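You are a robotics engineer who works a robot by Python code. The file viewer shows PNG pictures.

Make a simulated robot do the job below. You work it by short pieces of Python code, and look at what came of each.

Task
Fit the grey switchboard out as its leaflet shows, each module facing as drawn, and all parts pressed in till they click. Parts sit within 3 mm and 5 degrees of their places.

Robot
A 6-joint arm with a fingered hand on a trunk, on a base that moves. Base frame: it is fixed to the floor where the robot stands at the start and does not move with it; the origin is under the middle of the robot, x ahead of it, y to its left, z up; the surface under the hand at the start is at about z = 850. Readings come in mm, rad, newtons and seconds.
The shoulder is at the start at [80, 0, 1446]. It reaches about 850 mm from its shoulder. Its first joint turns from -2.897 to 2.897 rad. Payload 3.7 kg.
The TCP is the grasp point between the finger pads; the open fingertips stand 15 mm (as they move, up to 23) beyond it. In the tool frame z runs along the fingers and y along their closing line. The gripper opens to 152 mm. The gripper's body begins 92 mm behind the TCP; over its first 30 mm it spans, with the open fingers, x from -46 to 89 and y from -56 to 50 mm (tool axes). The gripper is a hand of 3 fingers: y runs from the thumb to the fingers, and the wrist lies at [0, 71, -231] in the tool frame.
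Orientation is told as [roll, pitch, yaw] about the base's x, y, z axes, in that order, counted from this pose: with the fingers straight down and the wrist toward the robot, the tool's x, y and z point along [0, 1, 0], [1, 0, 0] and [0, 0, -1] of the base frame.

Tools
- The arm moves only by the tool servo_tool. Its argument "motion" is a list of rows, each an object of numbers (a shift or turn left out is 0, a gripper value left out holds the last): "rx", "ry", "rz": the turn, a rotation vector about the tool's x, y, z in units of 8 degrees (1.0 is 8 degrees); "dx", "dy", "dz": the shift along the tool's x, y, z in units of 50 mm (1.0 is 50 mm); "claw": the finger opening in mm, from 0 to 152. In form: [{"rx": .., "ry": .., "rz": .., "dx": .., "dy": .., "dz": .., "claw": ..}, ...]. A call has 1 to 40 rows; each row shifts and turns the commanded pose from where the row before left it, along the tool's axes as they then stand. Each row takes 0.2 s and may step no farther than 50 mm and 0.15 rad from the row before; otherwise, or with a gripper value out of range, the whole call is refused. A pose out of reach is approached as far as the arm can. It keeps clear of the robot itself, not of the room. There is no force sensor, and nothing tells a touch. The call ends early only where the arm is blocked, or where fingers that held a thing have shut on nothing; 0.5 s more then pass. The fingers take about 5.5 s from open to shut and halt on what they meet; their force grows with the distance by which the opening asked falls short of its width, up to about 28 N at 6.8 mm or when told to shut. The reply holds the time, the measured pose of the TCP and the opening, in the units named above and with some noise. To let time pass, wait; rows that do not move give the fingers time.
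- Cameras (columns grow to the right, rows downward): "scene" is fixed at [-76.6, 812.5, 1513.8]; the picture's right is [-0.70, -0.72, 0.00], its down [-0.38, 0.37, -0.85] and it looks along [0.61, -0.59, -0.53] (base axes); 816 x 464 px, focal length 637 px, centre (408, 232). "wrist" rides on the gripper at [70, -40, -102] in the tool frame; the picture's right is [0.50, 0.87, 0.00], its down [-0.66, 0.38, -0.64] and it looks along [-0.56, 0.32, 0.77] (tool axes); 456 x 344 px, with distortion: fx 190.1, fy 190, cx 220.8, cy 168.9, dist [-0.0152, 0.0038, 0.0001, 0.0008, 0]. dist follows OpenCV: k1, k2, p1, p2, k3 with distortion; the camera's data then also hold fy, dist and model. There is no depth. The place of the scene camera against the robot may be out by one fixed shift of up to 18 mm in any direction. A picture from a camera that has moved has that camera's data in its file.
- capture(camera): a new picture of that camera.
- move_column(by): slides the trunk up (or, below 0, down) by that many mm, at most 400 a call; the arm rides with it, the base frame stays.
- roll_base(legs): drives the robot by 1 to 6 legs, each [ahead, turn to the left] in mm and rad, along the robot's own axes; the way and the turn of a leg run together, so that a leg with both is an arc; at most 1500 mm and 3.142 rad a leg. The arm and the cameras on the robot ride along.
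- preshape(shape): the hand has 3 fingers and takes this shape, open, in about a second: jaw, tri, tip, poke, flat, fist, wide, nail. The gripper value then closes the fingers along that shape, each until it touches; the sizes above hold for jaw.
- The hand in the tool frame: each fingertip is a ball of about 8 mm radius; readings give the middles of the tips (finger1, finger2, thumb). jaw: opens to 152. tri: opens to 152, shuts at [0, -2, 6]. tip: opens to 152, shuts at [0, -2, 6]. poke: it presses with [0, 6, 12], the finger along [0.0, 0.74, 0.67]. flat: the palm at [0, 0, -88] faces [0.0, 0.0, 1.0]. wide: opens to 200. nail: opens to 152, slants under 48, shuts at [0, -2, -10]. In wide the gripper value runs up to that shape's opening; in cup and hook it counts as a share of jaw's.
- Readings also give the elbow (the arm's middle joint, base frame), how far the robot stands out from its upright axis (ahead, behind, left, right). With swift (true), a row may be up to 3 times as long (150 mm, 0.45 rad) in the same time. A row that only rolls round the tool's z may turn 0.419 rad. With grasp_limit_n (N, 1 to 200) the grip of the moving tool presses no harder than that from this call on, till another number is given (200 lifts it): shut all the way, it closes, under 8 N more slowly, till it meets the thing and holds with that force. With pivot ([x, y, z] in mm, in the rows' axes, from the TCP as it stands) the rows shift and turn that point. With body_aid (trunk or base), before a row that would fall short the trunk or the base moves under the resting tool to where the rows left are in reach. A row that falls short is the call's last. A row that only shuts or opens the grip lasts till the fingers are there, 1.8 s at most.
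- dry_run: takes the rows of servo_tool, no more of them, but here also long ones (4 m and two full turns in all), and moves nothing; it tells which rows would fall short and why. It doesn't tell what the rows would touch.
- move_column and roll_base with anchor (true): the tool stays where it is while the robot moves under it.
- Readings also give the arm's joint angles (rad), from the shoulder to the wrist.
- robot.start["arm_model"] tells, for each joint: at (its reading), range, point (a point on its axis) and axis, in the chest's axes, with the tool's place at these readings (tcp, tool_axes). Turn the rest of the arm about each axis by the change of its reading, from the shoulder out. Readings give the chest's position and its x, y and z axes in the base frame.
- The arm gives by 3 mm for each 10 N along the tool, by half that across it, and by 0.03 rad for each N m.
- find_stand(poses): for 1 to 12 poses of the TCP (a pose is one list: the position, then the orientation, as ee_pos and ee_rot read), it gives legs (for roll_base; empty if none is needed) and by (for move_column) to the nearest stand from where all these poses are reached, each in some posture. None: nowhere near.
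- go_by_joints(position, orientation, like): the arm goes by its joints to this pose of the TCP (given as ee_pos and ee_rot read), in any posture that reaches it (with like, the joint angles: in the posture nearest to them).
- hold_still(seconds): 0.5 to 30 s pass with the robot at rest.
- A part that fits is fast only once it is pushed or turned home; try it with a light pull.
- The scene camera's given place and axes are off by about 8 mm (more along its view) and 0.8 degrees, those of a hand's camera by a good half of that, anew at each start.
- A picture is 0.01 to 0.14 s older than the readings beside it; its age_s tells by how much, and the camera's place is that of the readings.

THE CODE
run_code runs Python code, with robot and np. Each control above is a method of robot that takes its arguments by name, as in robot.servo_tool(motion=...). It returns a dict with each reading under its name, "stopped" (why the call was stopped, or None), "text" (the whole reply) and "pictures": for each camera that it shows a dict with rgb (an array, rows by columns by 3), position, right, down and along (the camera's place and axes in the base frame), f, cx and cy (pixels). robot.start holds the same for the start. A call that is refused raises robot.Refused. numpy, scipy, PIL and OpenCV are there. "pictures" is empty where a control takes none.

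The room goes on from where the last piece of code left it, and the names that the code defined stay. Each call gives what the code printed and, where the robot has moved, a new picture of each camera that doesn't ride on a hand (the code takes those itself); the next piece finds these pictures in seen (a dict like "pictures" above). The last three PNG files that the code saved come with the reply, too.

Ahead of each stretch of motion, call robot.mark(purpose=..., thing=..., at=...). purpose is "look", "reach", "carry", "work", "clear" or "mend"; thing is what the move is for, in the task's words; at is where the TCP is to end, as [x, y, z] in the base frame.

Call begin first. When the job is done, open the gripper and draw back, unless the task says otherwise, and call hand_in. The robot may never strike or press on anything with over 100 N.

Request:
begin()

```text
The code runs in /workdir/runs/start0.
time_s: 0.0
ee_pos: [537.0, 25.8, 922.3]
ee_rot: [0.0, -0.002, 0.001]
width: 151.7
shape: jaw
fingertips: [[72.8, 42.2, 6.7], [-73.4, 41.8, 5.8], [0.5, -84.0, 5.8]]
joint angles: [-0.049, 0.876, 0.0, 0.436, 0.035, -2.011, 0.052]
elbow: [361.1, 15.0, 1254.7]
trunk travel left (down, up): [-806.0, 34.0]
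robot x, y, heading: [-0.8, -2.4, 0.001]
stands out: [660.0, 268.0, 304.0, 304.0]
chest position: [0.6, -0.0, 1444.6]
chest axes: [[1.0, 0.0, 0.0], [0.0, 1.0, 0.0], [0.0, 0.0, 1.0]]
at 0 s; pictures: scene
```

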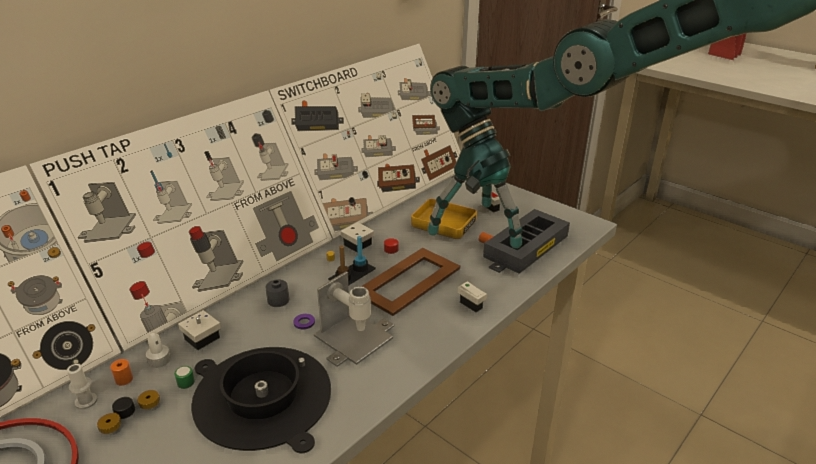

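```python
from PIL import Image
import cv2, json
print({k:(v if k not in('pictures',) else list(v)) for k,v in robot.start.items()})
s=robot.capture(camera='scene'); w=robot.capture(camera='wrist')
ps=s['pictures']['scene']; pw=w['pictures']['wrist']
print({k:v for k,v in ps.items() if k!='rgb'});print({k:v for k,v in pw.items() if k!='rgb'})
Image.fromarray(ps['rgb']).resize((1632,928),Image.LANCZOS).save('s.png')
Image.fromarray(ps['rgb']).crop((260,30,480,250)).resize((1100,1100),Image.LANCZOS).save('s2.png')
Image.fromarray(pw['rgb']).resize((1368,1032),Image.LANCZOS).save('w.png')
```

```text
{'stopped': None, 'text': 'time_s: 0.0\nee_pos: [537.0, 25.8, 922.3]\nee_rot: [0.0, -0.002, 0.001]\nwidth: 151.7\nshape: jaw\nfingertips: [[72.8, 42.2, 6.7], [-73.4, 41.8, 5.8], [0.5, -84.0, 5.8]]\njoint angles: [-0.049, 0.876, 0.0, 0.436, 0.035, -2.011, 0.052]\nelbow: [361.1, 15.0, 1254.7]\ntrunk travel left (down, up): [-806.0, 34.0]\nrobot x, y, heading: [-0.8, -2.4, 0.001]\nstands out: [660.0, 268.0, 304.0, 304.0]\nchest position: [0.6, -0.0, 1444.6]\nchest axes: [[1.0, 0.0, 0.0], [0.0, 1.0, 0.0], [0.0, 0.0, 1.0]]', 'time_s': 0.0, 'ee_pos': [537.0, 25.8, 922.3], 'ee_rot': [0.0, -0.002, 0.001], 'width': 151.7, 'shape': 'jaw', 'fingertips': [[72.8, 42.2, 6.7], [-73.4, 41.8, 5.8], [0.5, -84.0, 5.8]], 'joint angles': [-0.049, 0.876, 0.0, 0.436, 0.035, -2.011, 0.052], 'elbow': [361.1, 15.0, 1254.7], 'trunk travel left (down, up)': [-806.0, 34.0], 'robot x, y, heading': [-0.8, -2.4, 0.001], 'stands out': [660.0, 268.0, 304.0, 304.0], 'chest position': [0.6, -0.0, 1444.6], 'chest axes': [[1.0, 0.0, 0.0], [0.0, 1.0, 0.0], [0.0, 0.0, 1.0]], 'pictures': ['scene', 'wrist'], 'arm_model': {'at': [-0.04922, 0.87616, 0.0, 0.43651, 0.03491, -2.0101, 0.05253], 'range': [[-2.86234, 2.86234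], [-1.15192, 2.16421], [0.0, 0.0], [0.03491, 2.56563], [-2.86234, 2.86234], [-2.00713, 0.95993], [-3.00197, 3.00197]], 'point': [[79.9, 0.0, 98.3], [79.9, 0.0, 0.1], [158.5, 3.9, -65.5], [364.3, 14.0, -191.5], [436.2, 17.5, -246.7], [608.1, 26.0, -292.1], [563.1, 26.0, -345.8]], 'axis': [[0.0, 0.0, -1.0], [0.0492, -0.9988, 0.0], [0.0, 0.0, 0.0], [0.0492, -0.9988, 0.0], [0.9657, 0.0476, -0.2552], [0.0403, -0.9986, -0.0338], [-0.6427, 0.0, -0.7661]], 'slides': [False, False, False, False, False, False, False], 'tcp': [537.4, 26.0, -522.7], 'tool_axes': [[-0.0001, 1.0, 0.0], [1.0, 0.0001, 0.0001], [0.0001, 0.0, -1.0]]}}
{'position': array([ -76.6,  812.5, 1513.8]), 'right': array([-0.6991, -0.7151,  0.    ]), 'down': array([-0.3795,  0.371 , -0.8476]), 'along': array([ 0.6061, -0.5925, -0.5307]), 'f': 637.4, 'cx': 408.0, 'cy': 232.0, 'age_s': 0.035}
{'position': array([ 497.2,   96.2, 1025.9]), 'right': array([ 8.663e-01,  4.996e-01, -2.000e-04]), 'down': array([ 0.3828, -0.6636,  0.6428]), 'along': array([ 0.321, -0.557, -0.766]), 'f': 190.1, 'cx': 220.8, 'cy': 168.9, 'fy': 190.0, 'dist': array([-0.0152,  0.0038,  0.0001,  0.0008,  0.    ]), 'model': 'radial', 'age_s': 0.024}
at 0 s; pictures: s.png, s2.png, w.png
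```

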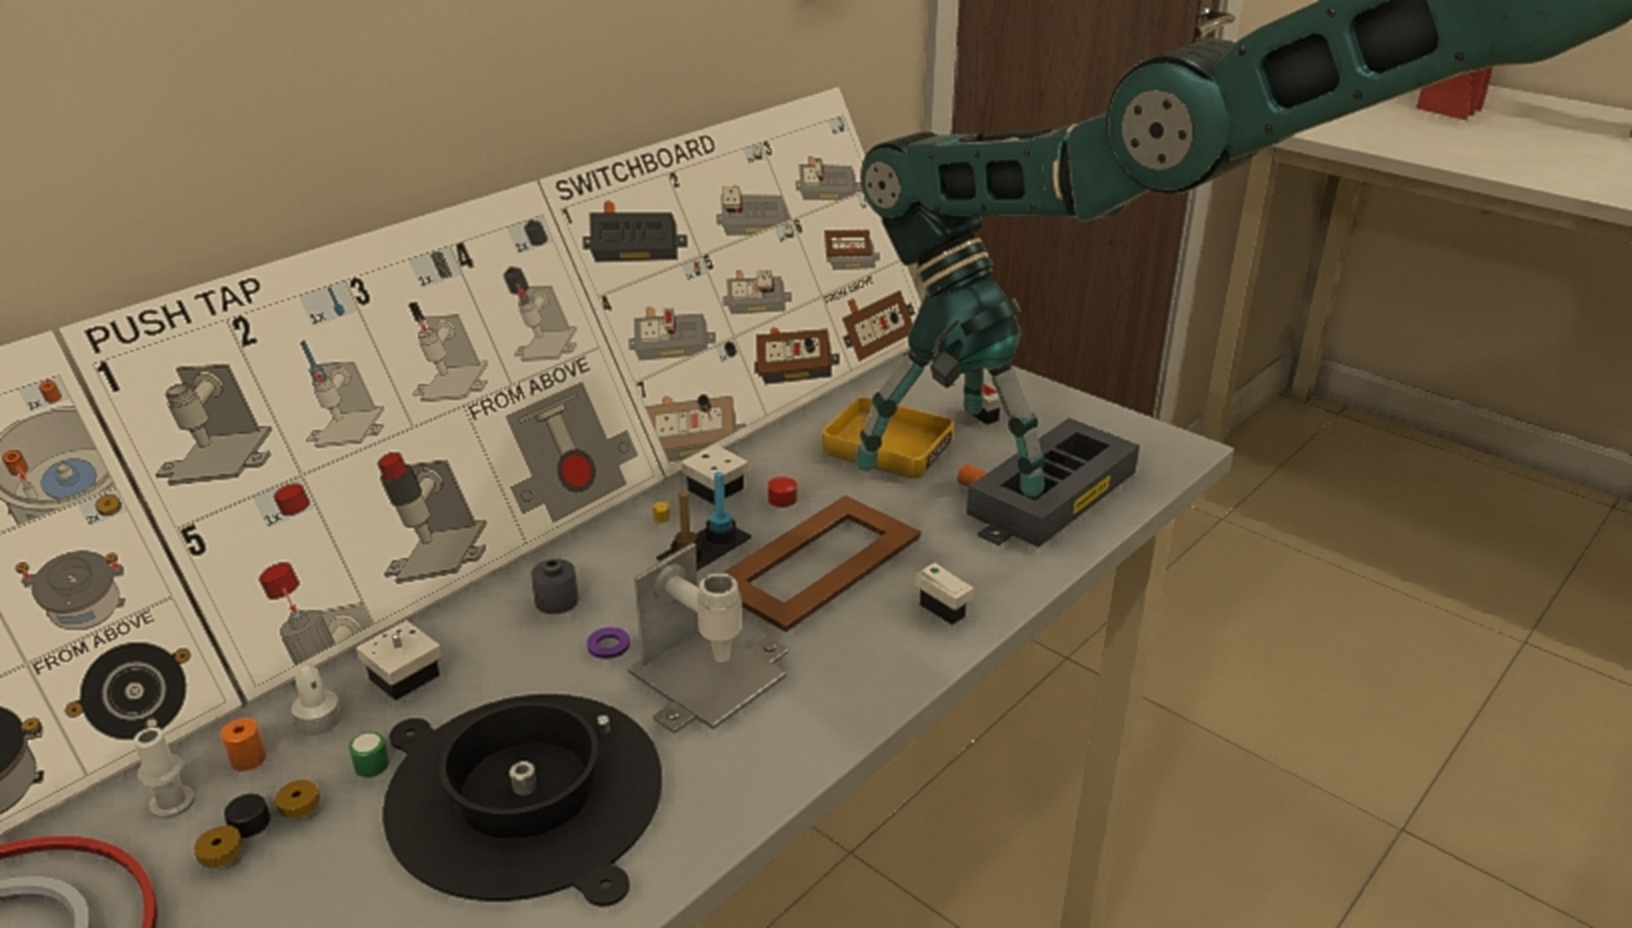

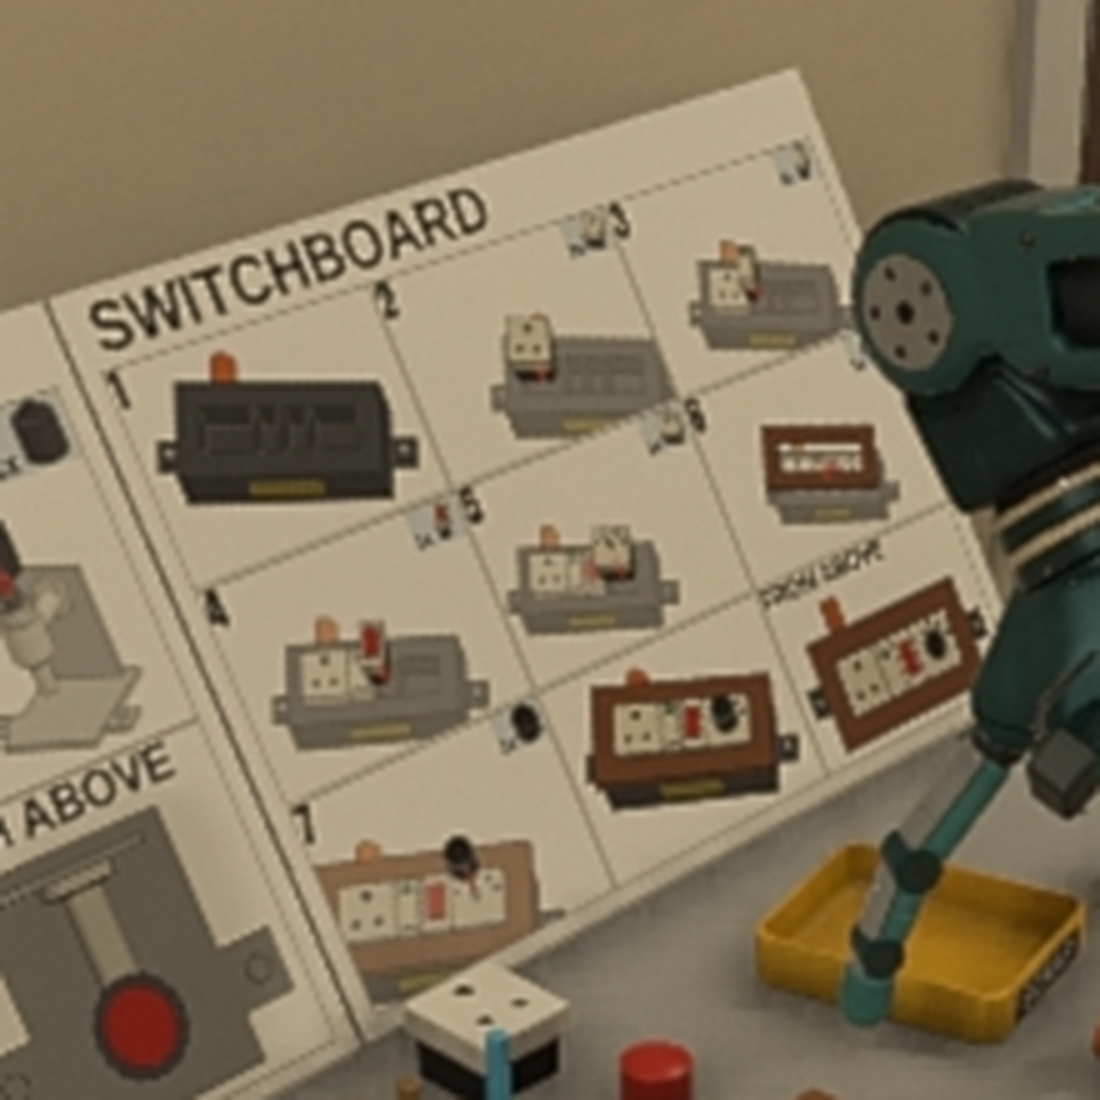

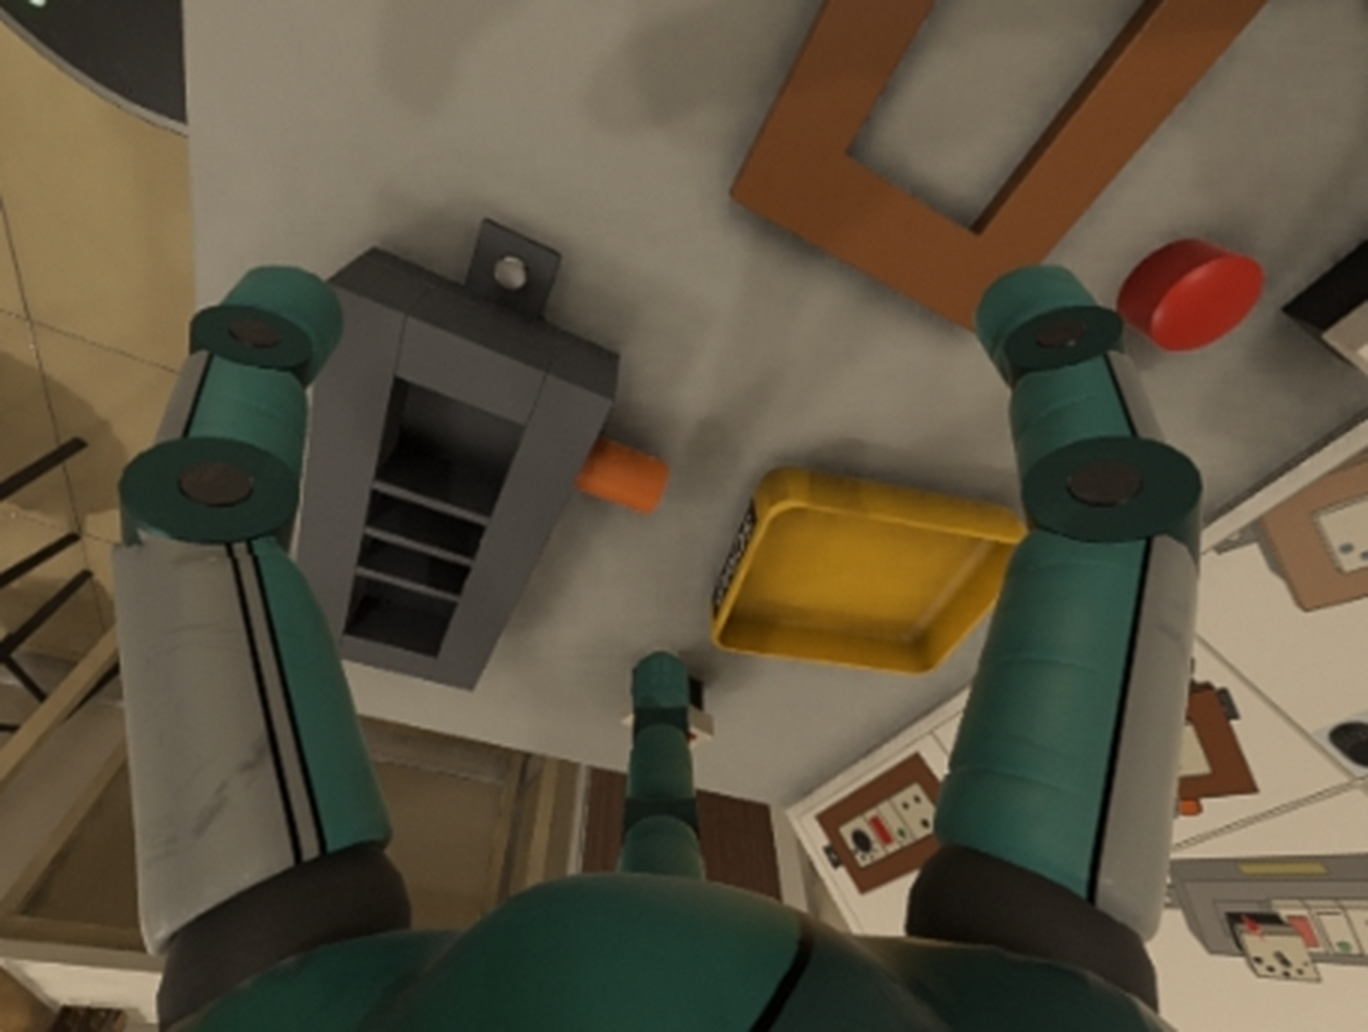

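```python
from scipy.spatial.transform import Rotation as Rot
def cap(cam,n=6):
    ims=[];P=[]
    for i in range(n):
        r=robot.capture(camera=cam); p=r['pictures'][cam]; ims.append(p['rgb'].astype(float)); P.append(p)
    p=dict(P[-1]); p['rgb']=np.clip(np.mean(ims,0)+.5,0,255).astype(np.uint8)
    for k in('position','right','down','along'): p[k]=np.mean([np.array(q[k],float) for q in P],0)
    return p
def Kd(p):
    K=np.array([[p['f'],0,p['cx']],[0,p.get('fy',p['f']),p['cy']],[0,0,1.]]); d=np.array(p.get('dist',np.zeros(5)),float); return K,d
def Rc(p):
    M=np.array([p['right'],p['down'],p['along']],float); U,_,V=np.linalg.svd(M); return U@V
def ray(p,uv):
    K,d=Kd(p); x=cv2.undistortPoints(np.array([[uv]],float),K,d)[0,0]
    v=Rc(p).T@np.array([x[0],x[1],1]); return v/np.linalg.norm(v)
def bp(p,uv,z):
    v=ray(p,uv); o=np.array(p['position'],float); return o+v*(z-o[2])/v[2]
def proj(p,X):
    X=np.asarray(X,float); sh=X.shape[:-1]; K,d=Kd(p)
    Y=(X.reshape(-1,3)-p['position'])@Rc(p).T
    x=Y[:,0]/Y[:,2];y=Y[:,1]/Y[:,2];r2=x*x+y*y;k=1+d[0]*r2+d[1]*r2*r2
    xd=x*k+2*d[2]*x*y+d[3]*(r2+2*x*x); yd=y*k+d[2]*(r2+2*y*y)+2*d[3]*x*y
    uv=np.stack([K[0,0]*xd+K[0,2],K[1,1]*yd+K[1,2]],-1); uv[Y[:,2]<=1]=-1e4
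    return uv.reshape(*sh,2)
def plane(p,o,a,b,W,H,s):
    i,j=np.meshgrid(np.arange(int(W*s))/s,np.arange(int(H*s))/s)
    X=np.array(o,float)+i[...,None]*np.array(a,float)+j[...,None]*np.array(b,float)
    uv=proj(p,X).astype(np.float32)
    return cv2.remap(p['rgb'],uv[...,0],uv[...,1],cv2.INTER_CUBIC)
def top(p,x0,x1,y0,y1,z,s=3,grid=20):
    im=plane(p,[x1,y1,z],[0,-1,0],[-1,0,0],y1-y0,x1-x0,s).copy()
    if grid:
        ov=im.copy()
        for x in range(int(np.ceil(x0/grid))*grid,int(x1)+1,grid):
            r=int(round((x1-x)*s)); cv2.line(ov,(0,r),(im.shape[1],r),(0,255,255),1); cv2.putText(im,str(x),(2,r-2),0,.4,(255,255,0),1);cv2.putText(ov,str(x),(2,r-2),0,.4,(255,255,0),1)
        for y in range(int(np.ceil(y0/grid))*grid,int(y1)+1,grid):
            c=int(round((y1-y)*s)); cv2.line(ov,(c,0),(c,im.shape[0]),(0,255,255),1); cv2.putText(im,str(y),(c+2,12),0,.4,(255,255,0),1);cv2.putText(ov,str(y),(c+2,12),0,.4,(255,255,0),1)
        im=cv2.addWeighted(im,.75,ov,.25,0)
    return im
def save(im,n): Image.fromarray(im).save(n)
def crop(p,x0,y0,x1,y1,s=8,tick=10):
    im=p['rgb'] if isinstance(p,dict) else p
    M=np.array([[s,0,-x0*s],[0,s,-y0*s]],float)
    o=cv2.warpAffine(im,M,(int((x1-x0)*s),int((y1-y0)*s)),flags=cv2.INTER_CUBIC)
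    if tick:
        for x in range((x0//tick+1)*tick,x1,tick):
            cv2.line(o,(int((x-x0)*s),0),(int((x-x0)*s),8),(0,255,255),1);cv2.putText(o,str(x),(int((x-x0)*s)+2,20),0,.4,(0,255,255),1)
        for y in range((y0//tick+1)*tick,y1,tick):
            cv2.line(o,(0,int((y-y0)*s)),(8,int((y-y0)*s)),(0,255,255),1);cv2.putText(o,str(y),(10,int((y-y0)*s)+4),0,.4,(0,255,255),1)
    return o
S0=cap('scene',16); W0=cap('wrist',16)
save(top(S0,350,900,-250,900,850,1.4,50),'a.png')
save(crop(S0,270,40,470,240,6),'b.png')
save(top(W0,380,800,-220,250,850,2.5,50),'c.png')
print(robot.capture(camera='scene')['text'])
```

```text
taken
at 0 s; pictures: a.png, b.png, c.png
```

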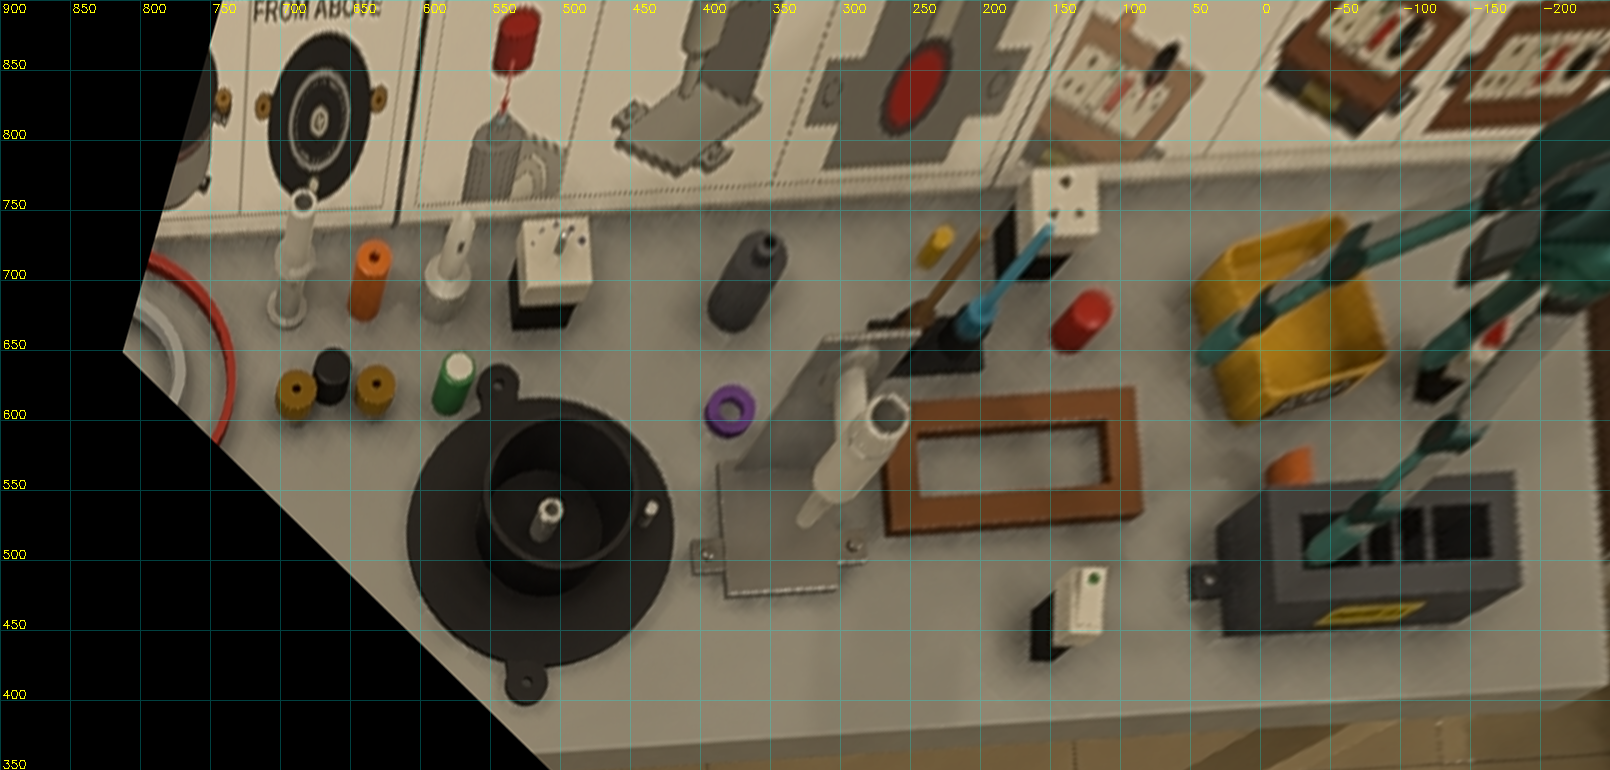

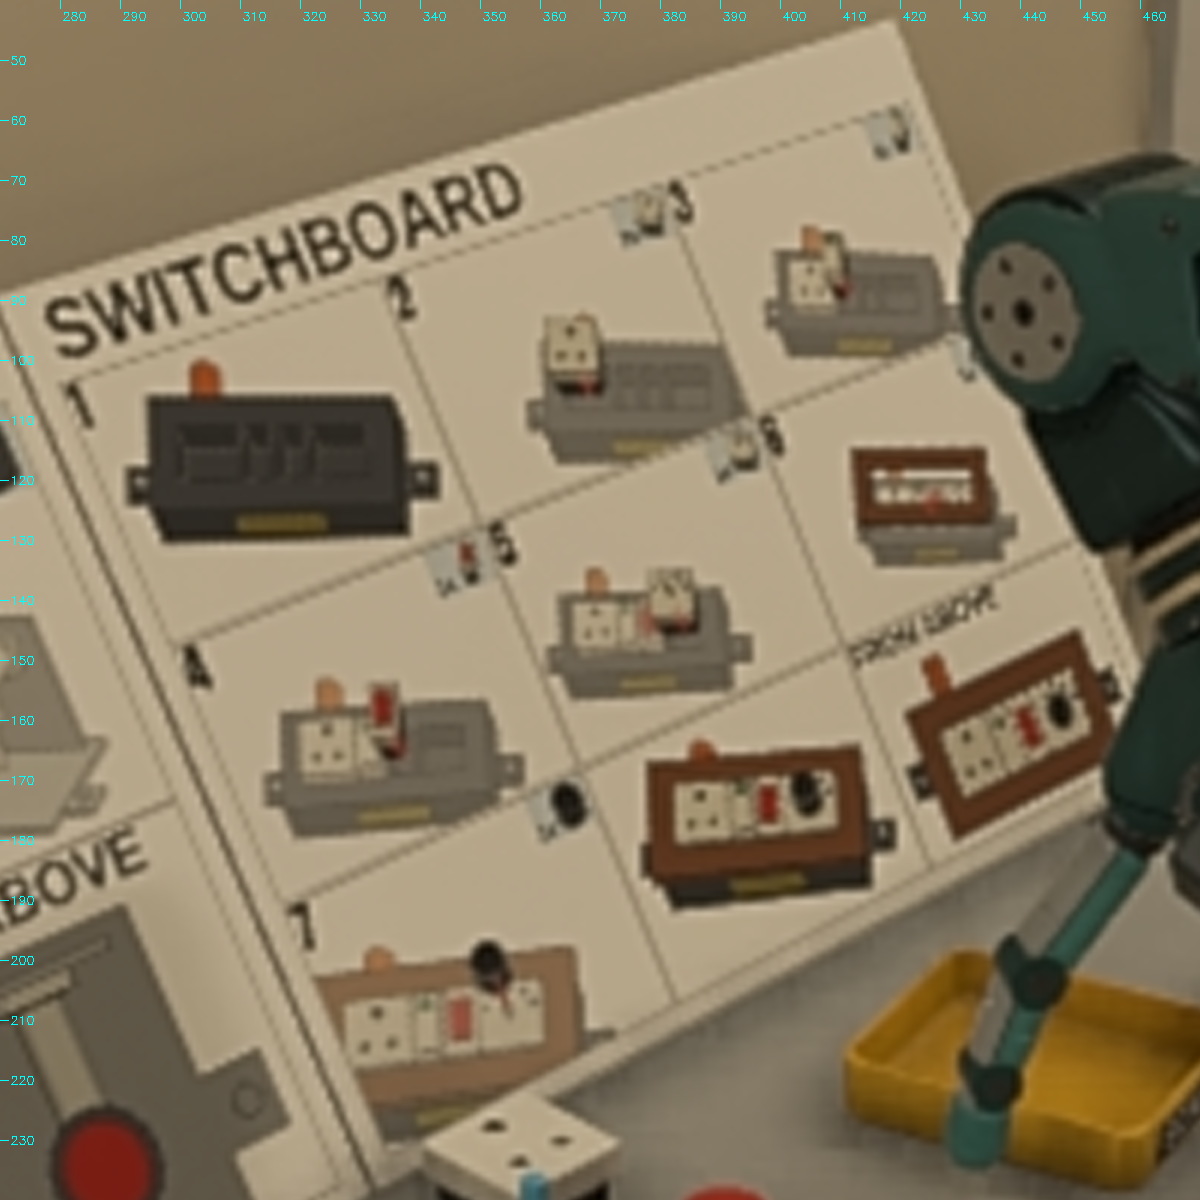

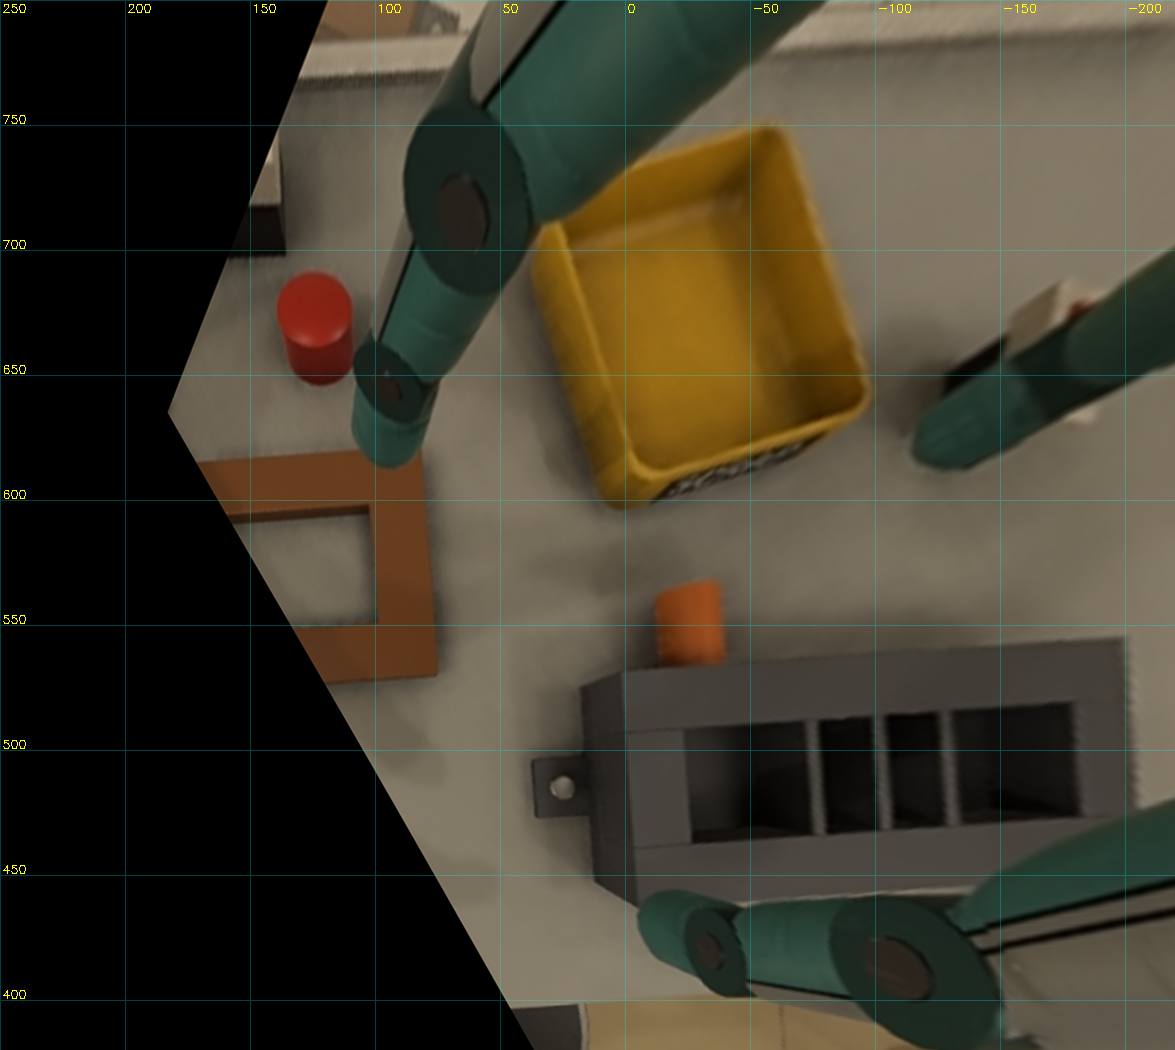

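```python
def gam(im,g=.7): return (255*(im/255.)**g).astype(np.uint8)
tiles=[crop(S0,335,215,385,265,10),crop(S0,447,272,497,322,10),crop(S0,470,175,520,225,10),crop(S0,175,305,225,355,10),crop(S0,98,383,148,433,10),crop(S0,440,195,490,245,10)]
save(gam(np.vstack([np.hstack(tiles[:3]),np.hstack(tiles[3:])])),'a.png')
save(gam(crop(S0,470,195,580,280,12)),'b.png')
save(gam(crop(W0,255,150,456,344,6))[::-1,::-1].copy(),'c.png')
```

```text
at 0 s; pictures: a.png, b.png, c.png
```

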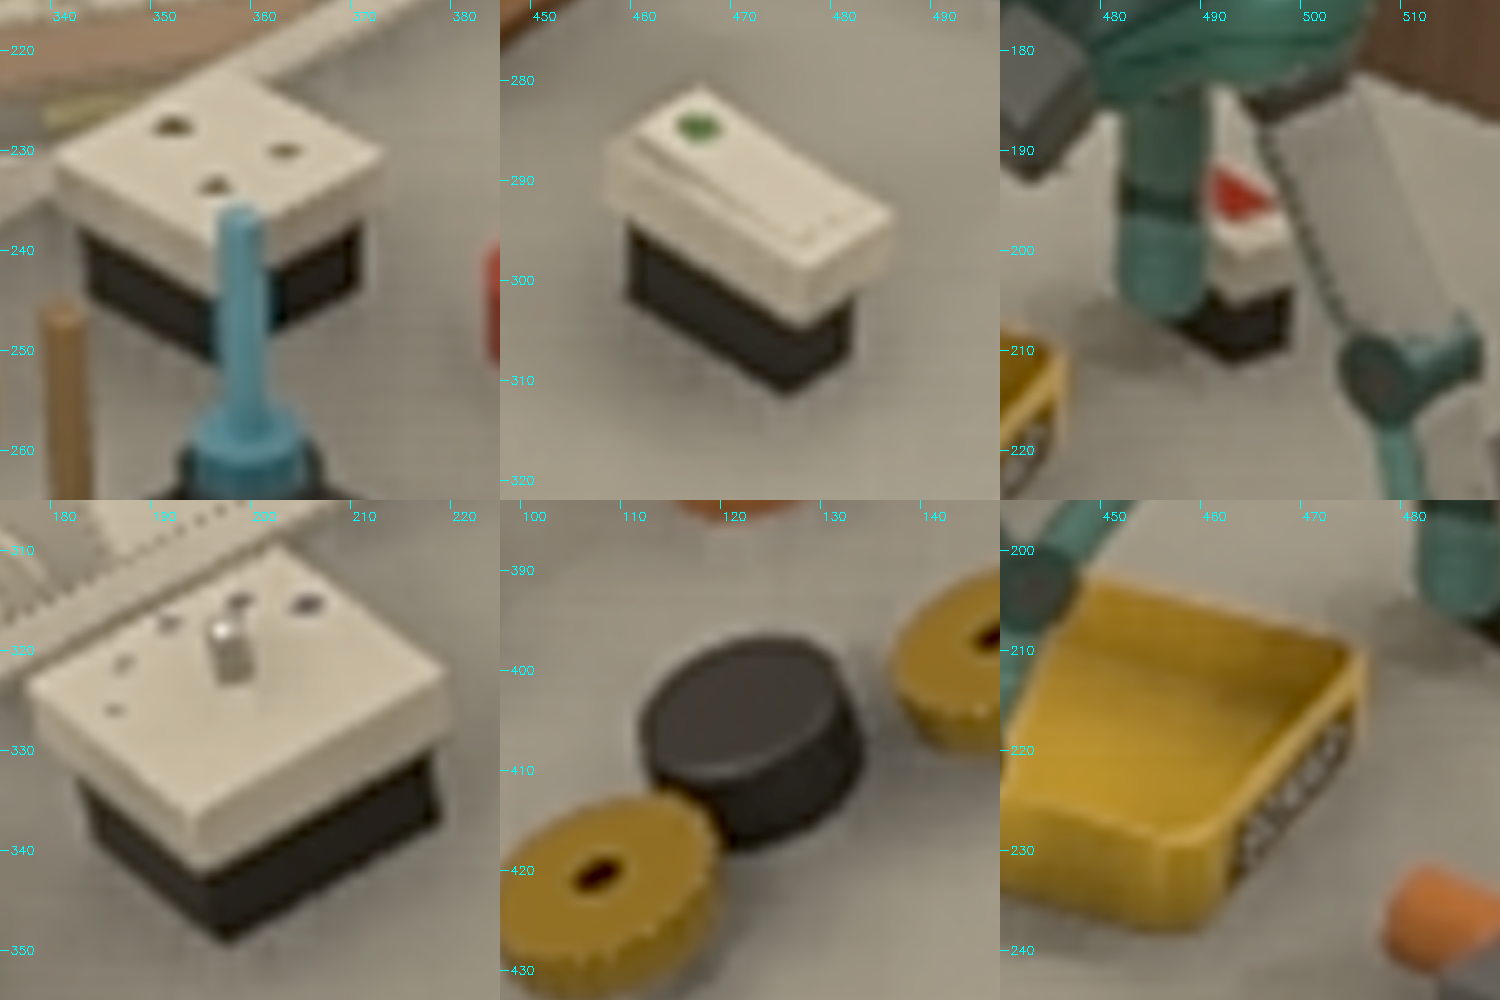

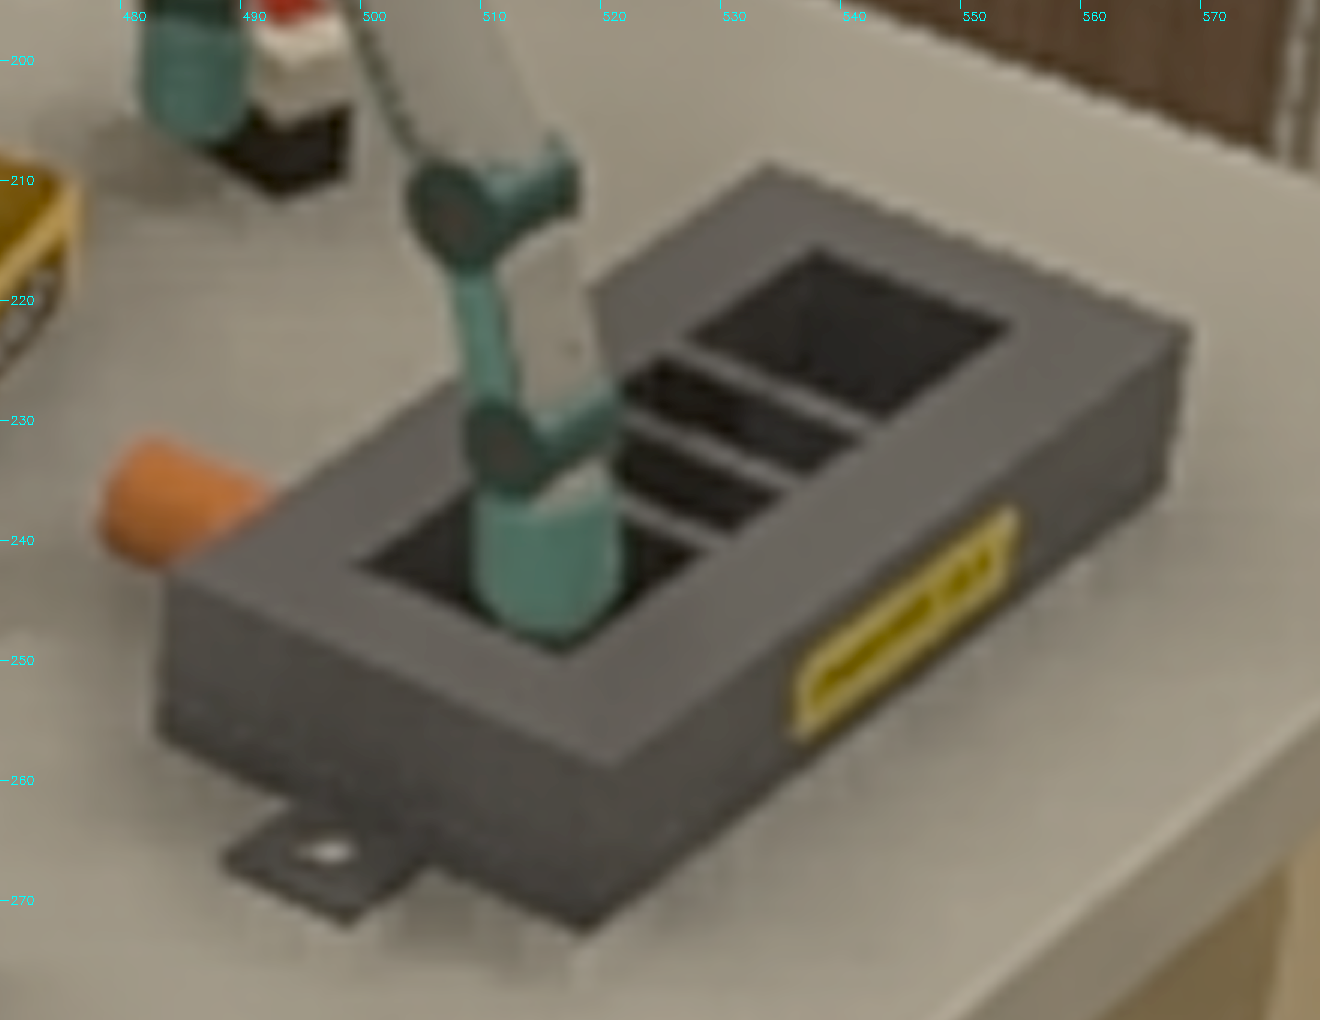

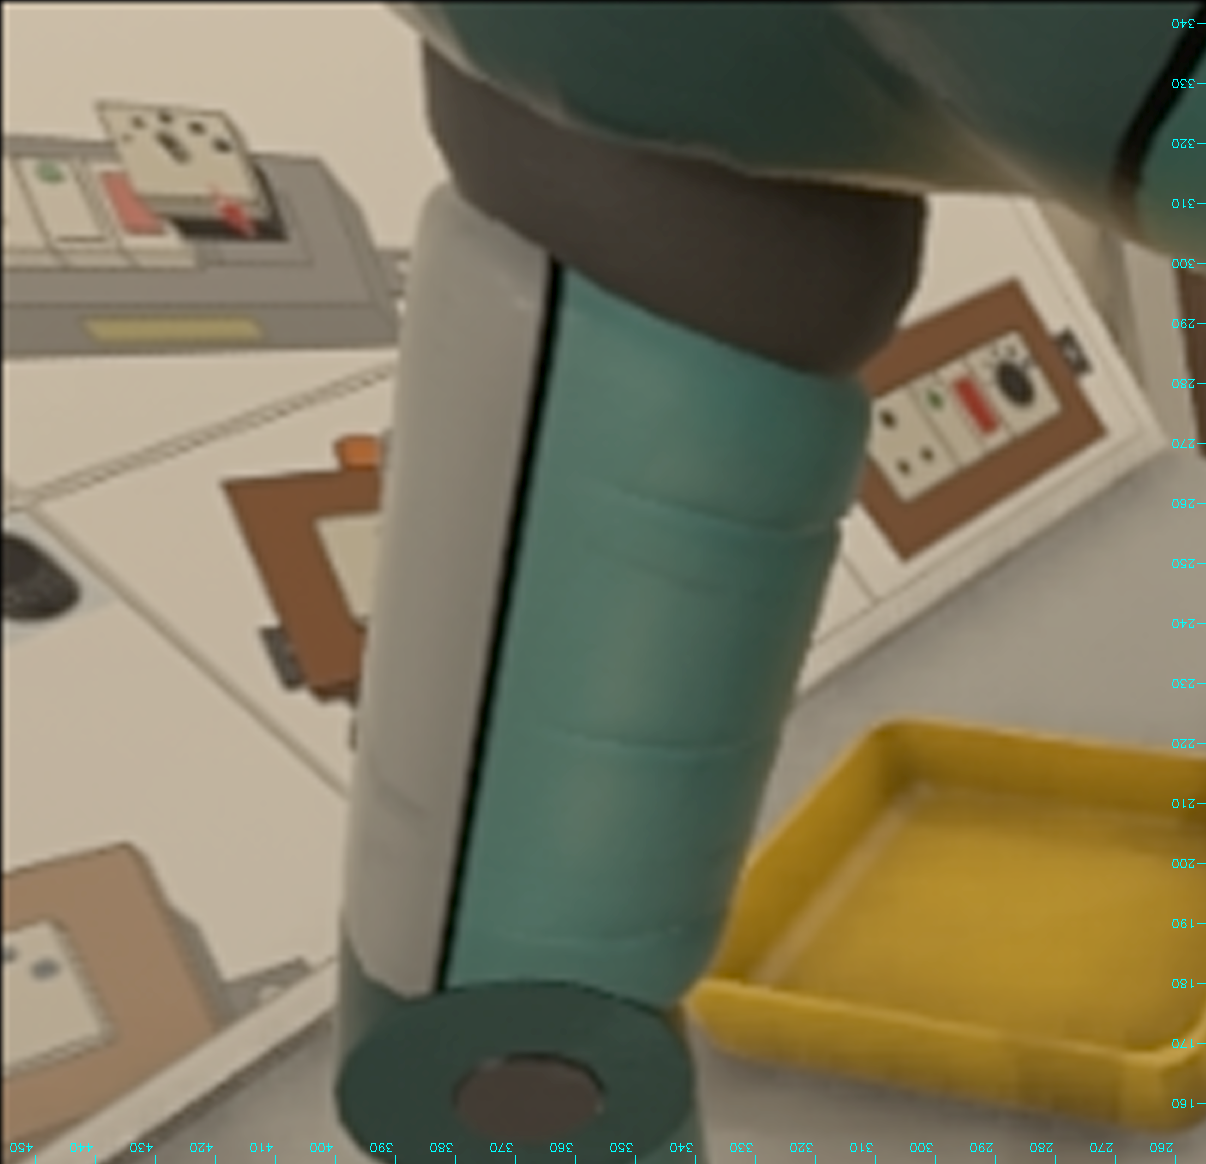

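```python
for i in range(4):
    r=robot.capture(camera='wrist'); p=r['pictures']['wrist']; print(list(r.keys()),p['position'],p['right'],p['along'])
print({k:v for k,v in robot.start['pictures']['wrist'].items() if k!='rgb'})
print([m for m in dir(robot) if not m.startswith('_')])
save(gam(crop(W0,90,65,240,240,7),.6),'a.png')
save(gam(crop(W0,230,0,456,140,6),.7),'b.png')
save(gam(crop(S0,355,240,470,322,12),.7),'c.png')
```

```text
['stopped', 'text', 'taken', 'pictures'] [ 497.2   96.2 1025.9] [ 8.663e-01  4.996e-01 -2.000e-04] [ 0.321 -0.557 -0.766]
['stopped', 'text', 'taken', 'pictures'] [ 497.2   96.2 1025.9] [ 8.663e-01  4.996e-01 -2.000e-04] [ 0.321 -0.557 -0.766]
['stopped', 'text', 'taken', 'pictures'] [ 497.2   96.2 1025.9] [ 8.663e-01  4.996e-01 -2.000e-04] [ 0.321 -0.557 -0.766]
['stopped', 'text', 'taken', 'pictures'] [ 497.2   96.2 1025.9] [ 8.663e-01  4.996e-01 -2.000e-04] [ 0.321 -0.557 -0.766]
{'position': array([ 497.2,   96.2, 1025.9]), 'right': array([ 8.663e-01,  4.996e-01, -2.000e-04]), 'down': array([ 0.3828, -0.6636,  0.6428]), 'along': array([ 0.321, -0.557, -0.766]), 'f': 190.1, 'cx': 220.8, 'cy': 168.9, 'fy': 190.0, 'dist': array([-0.0152,  0.0038,  0.0001,  0.0008,  0.    ]), 'model': 'radial', 'age_s': 0.024}
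['Refused', 'start']
at 0 s; pictures: a.png, b.png, c.png
```

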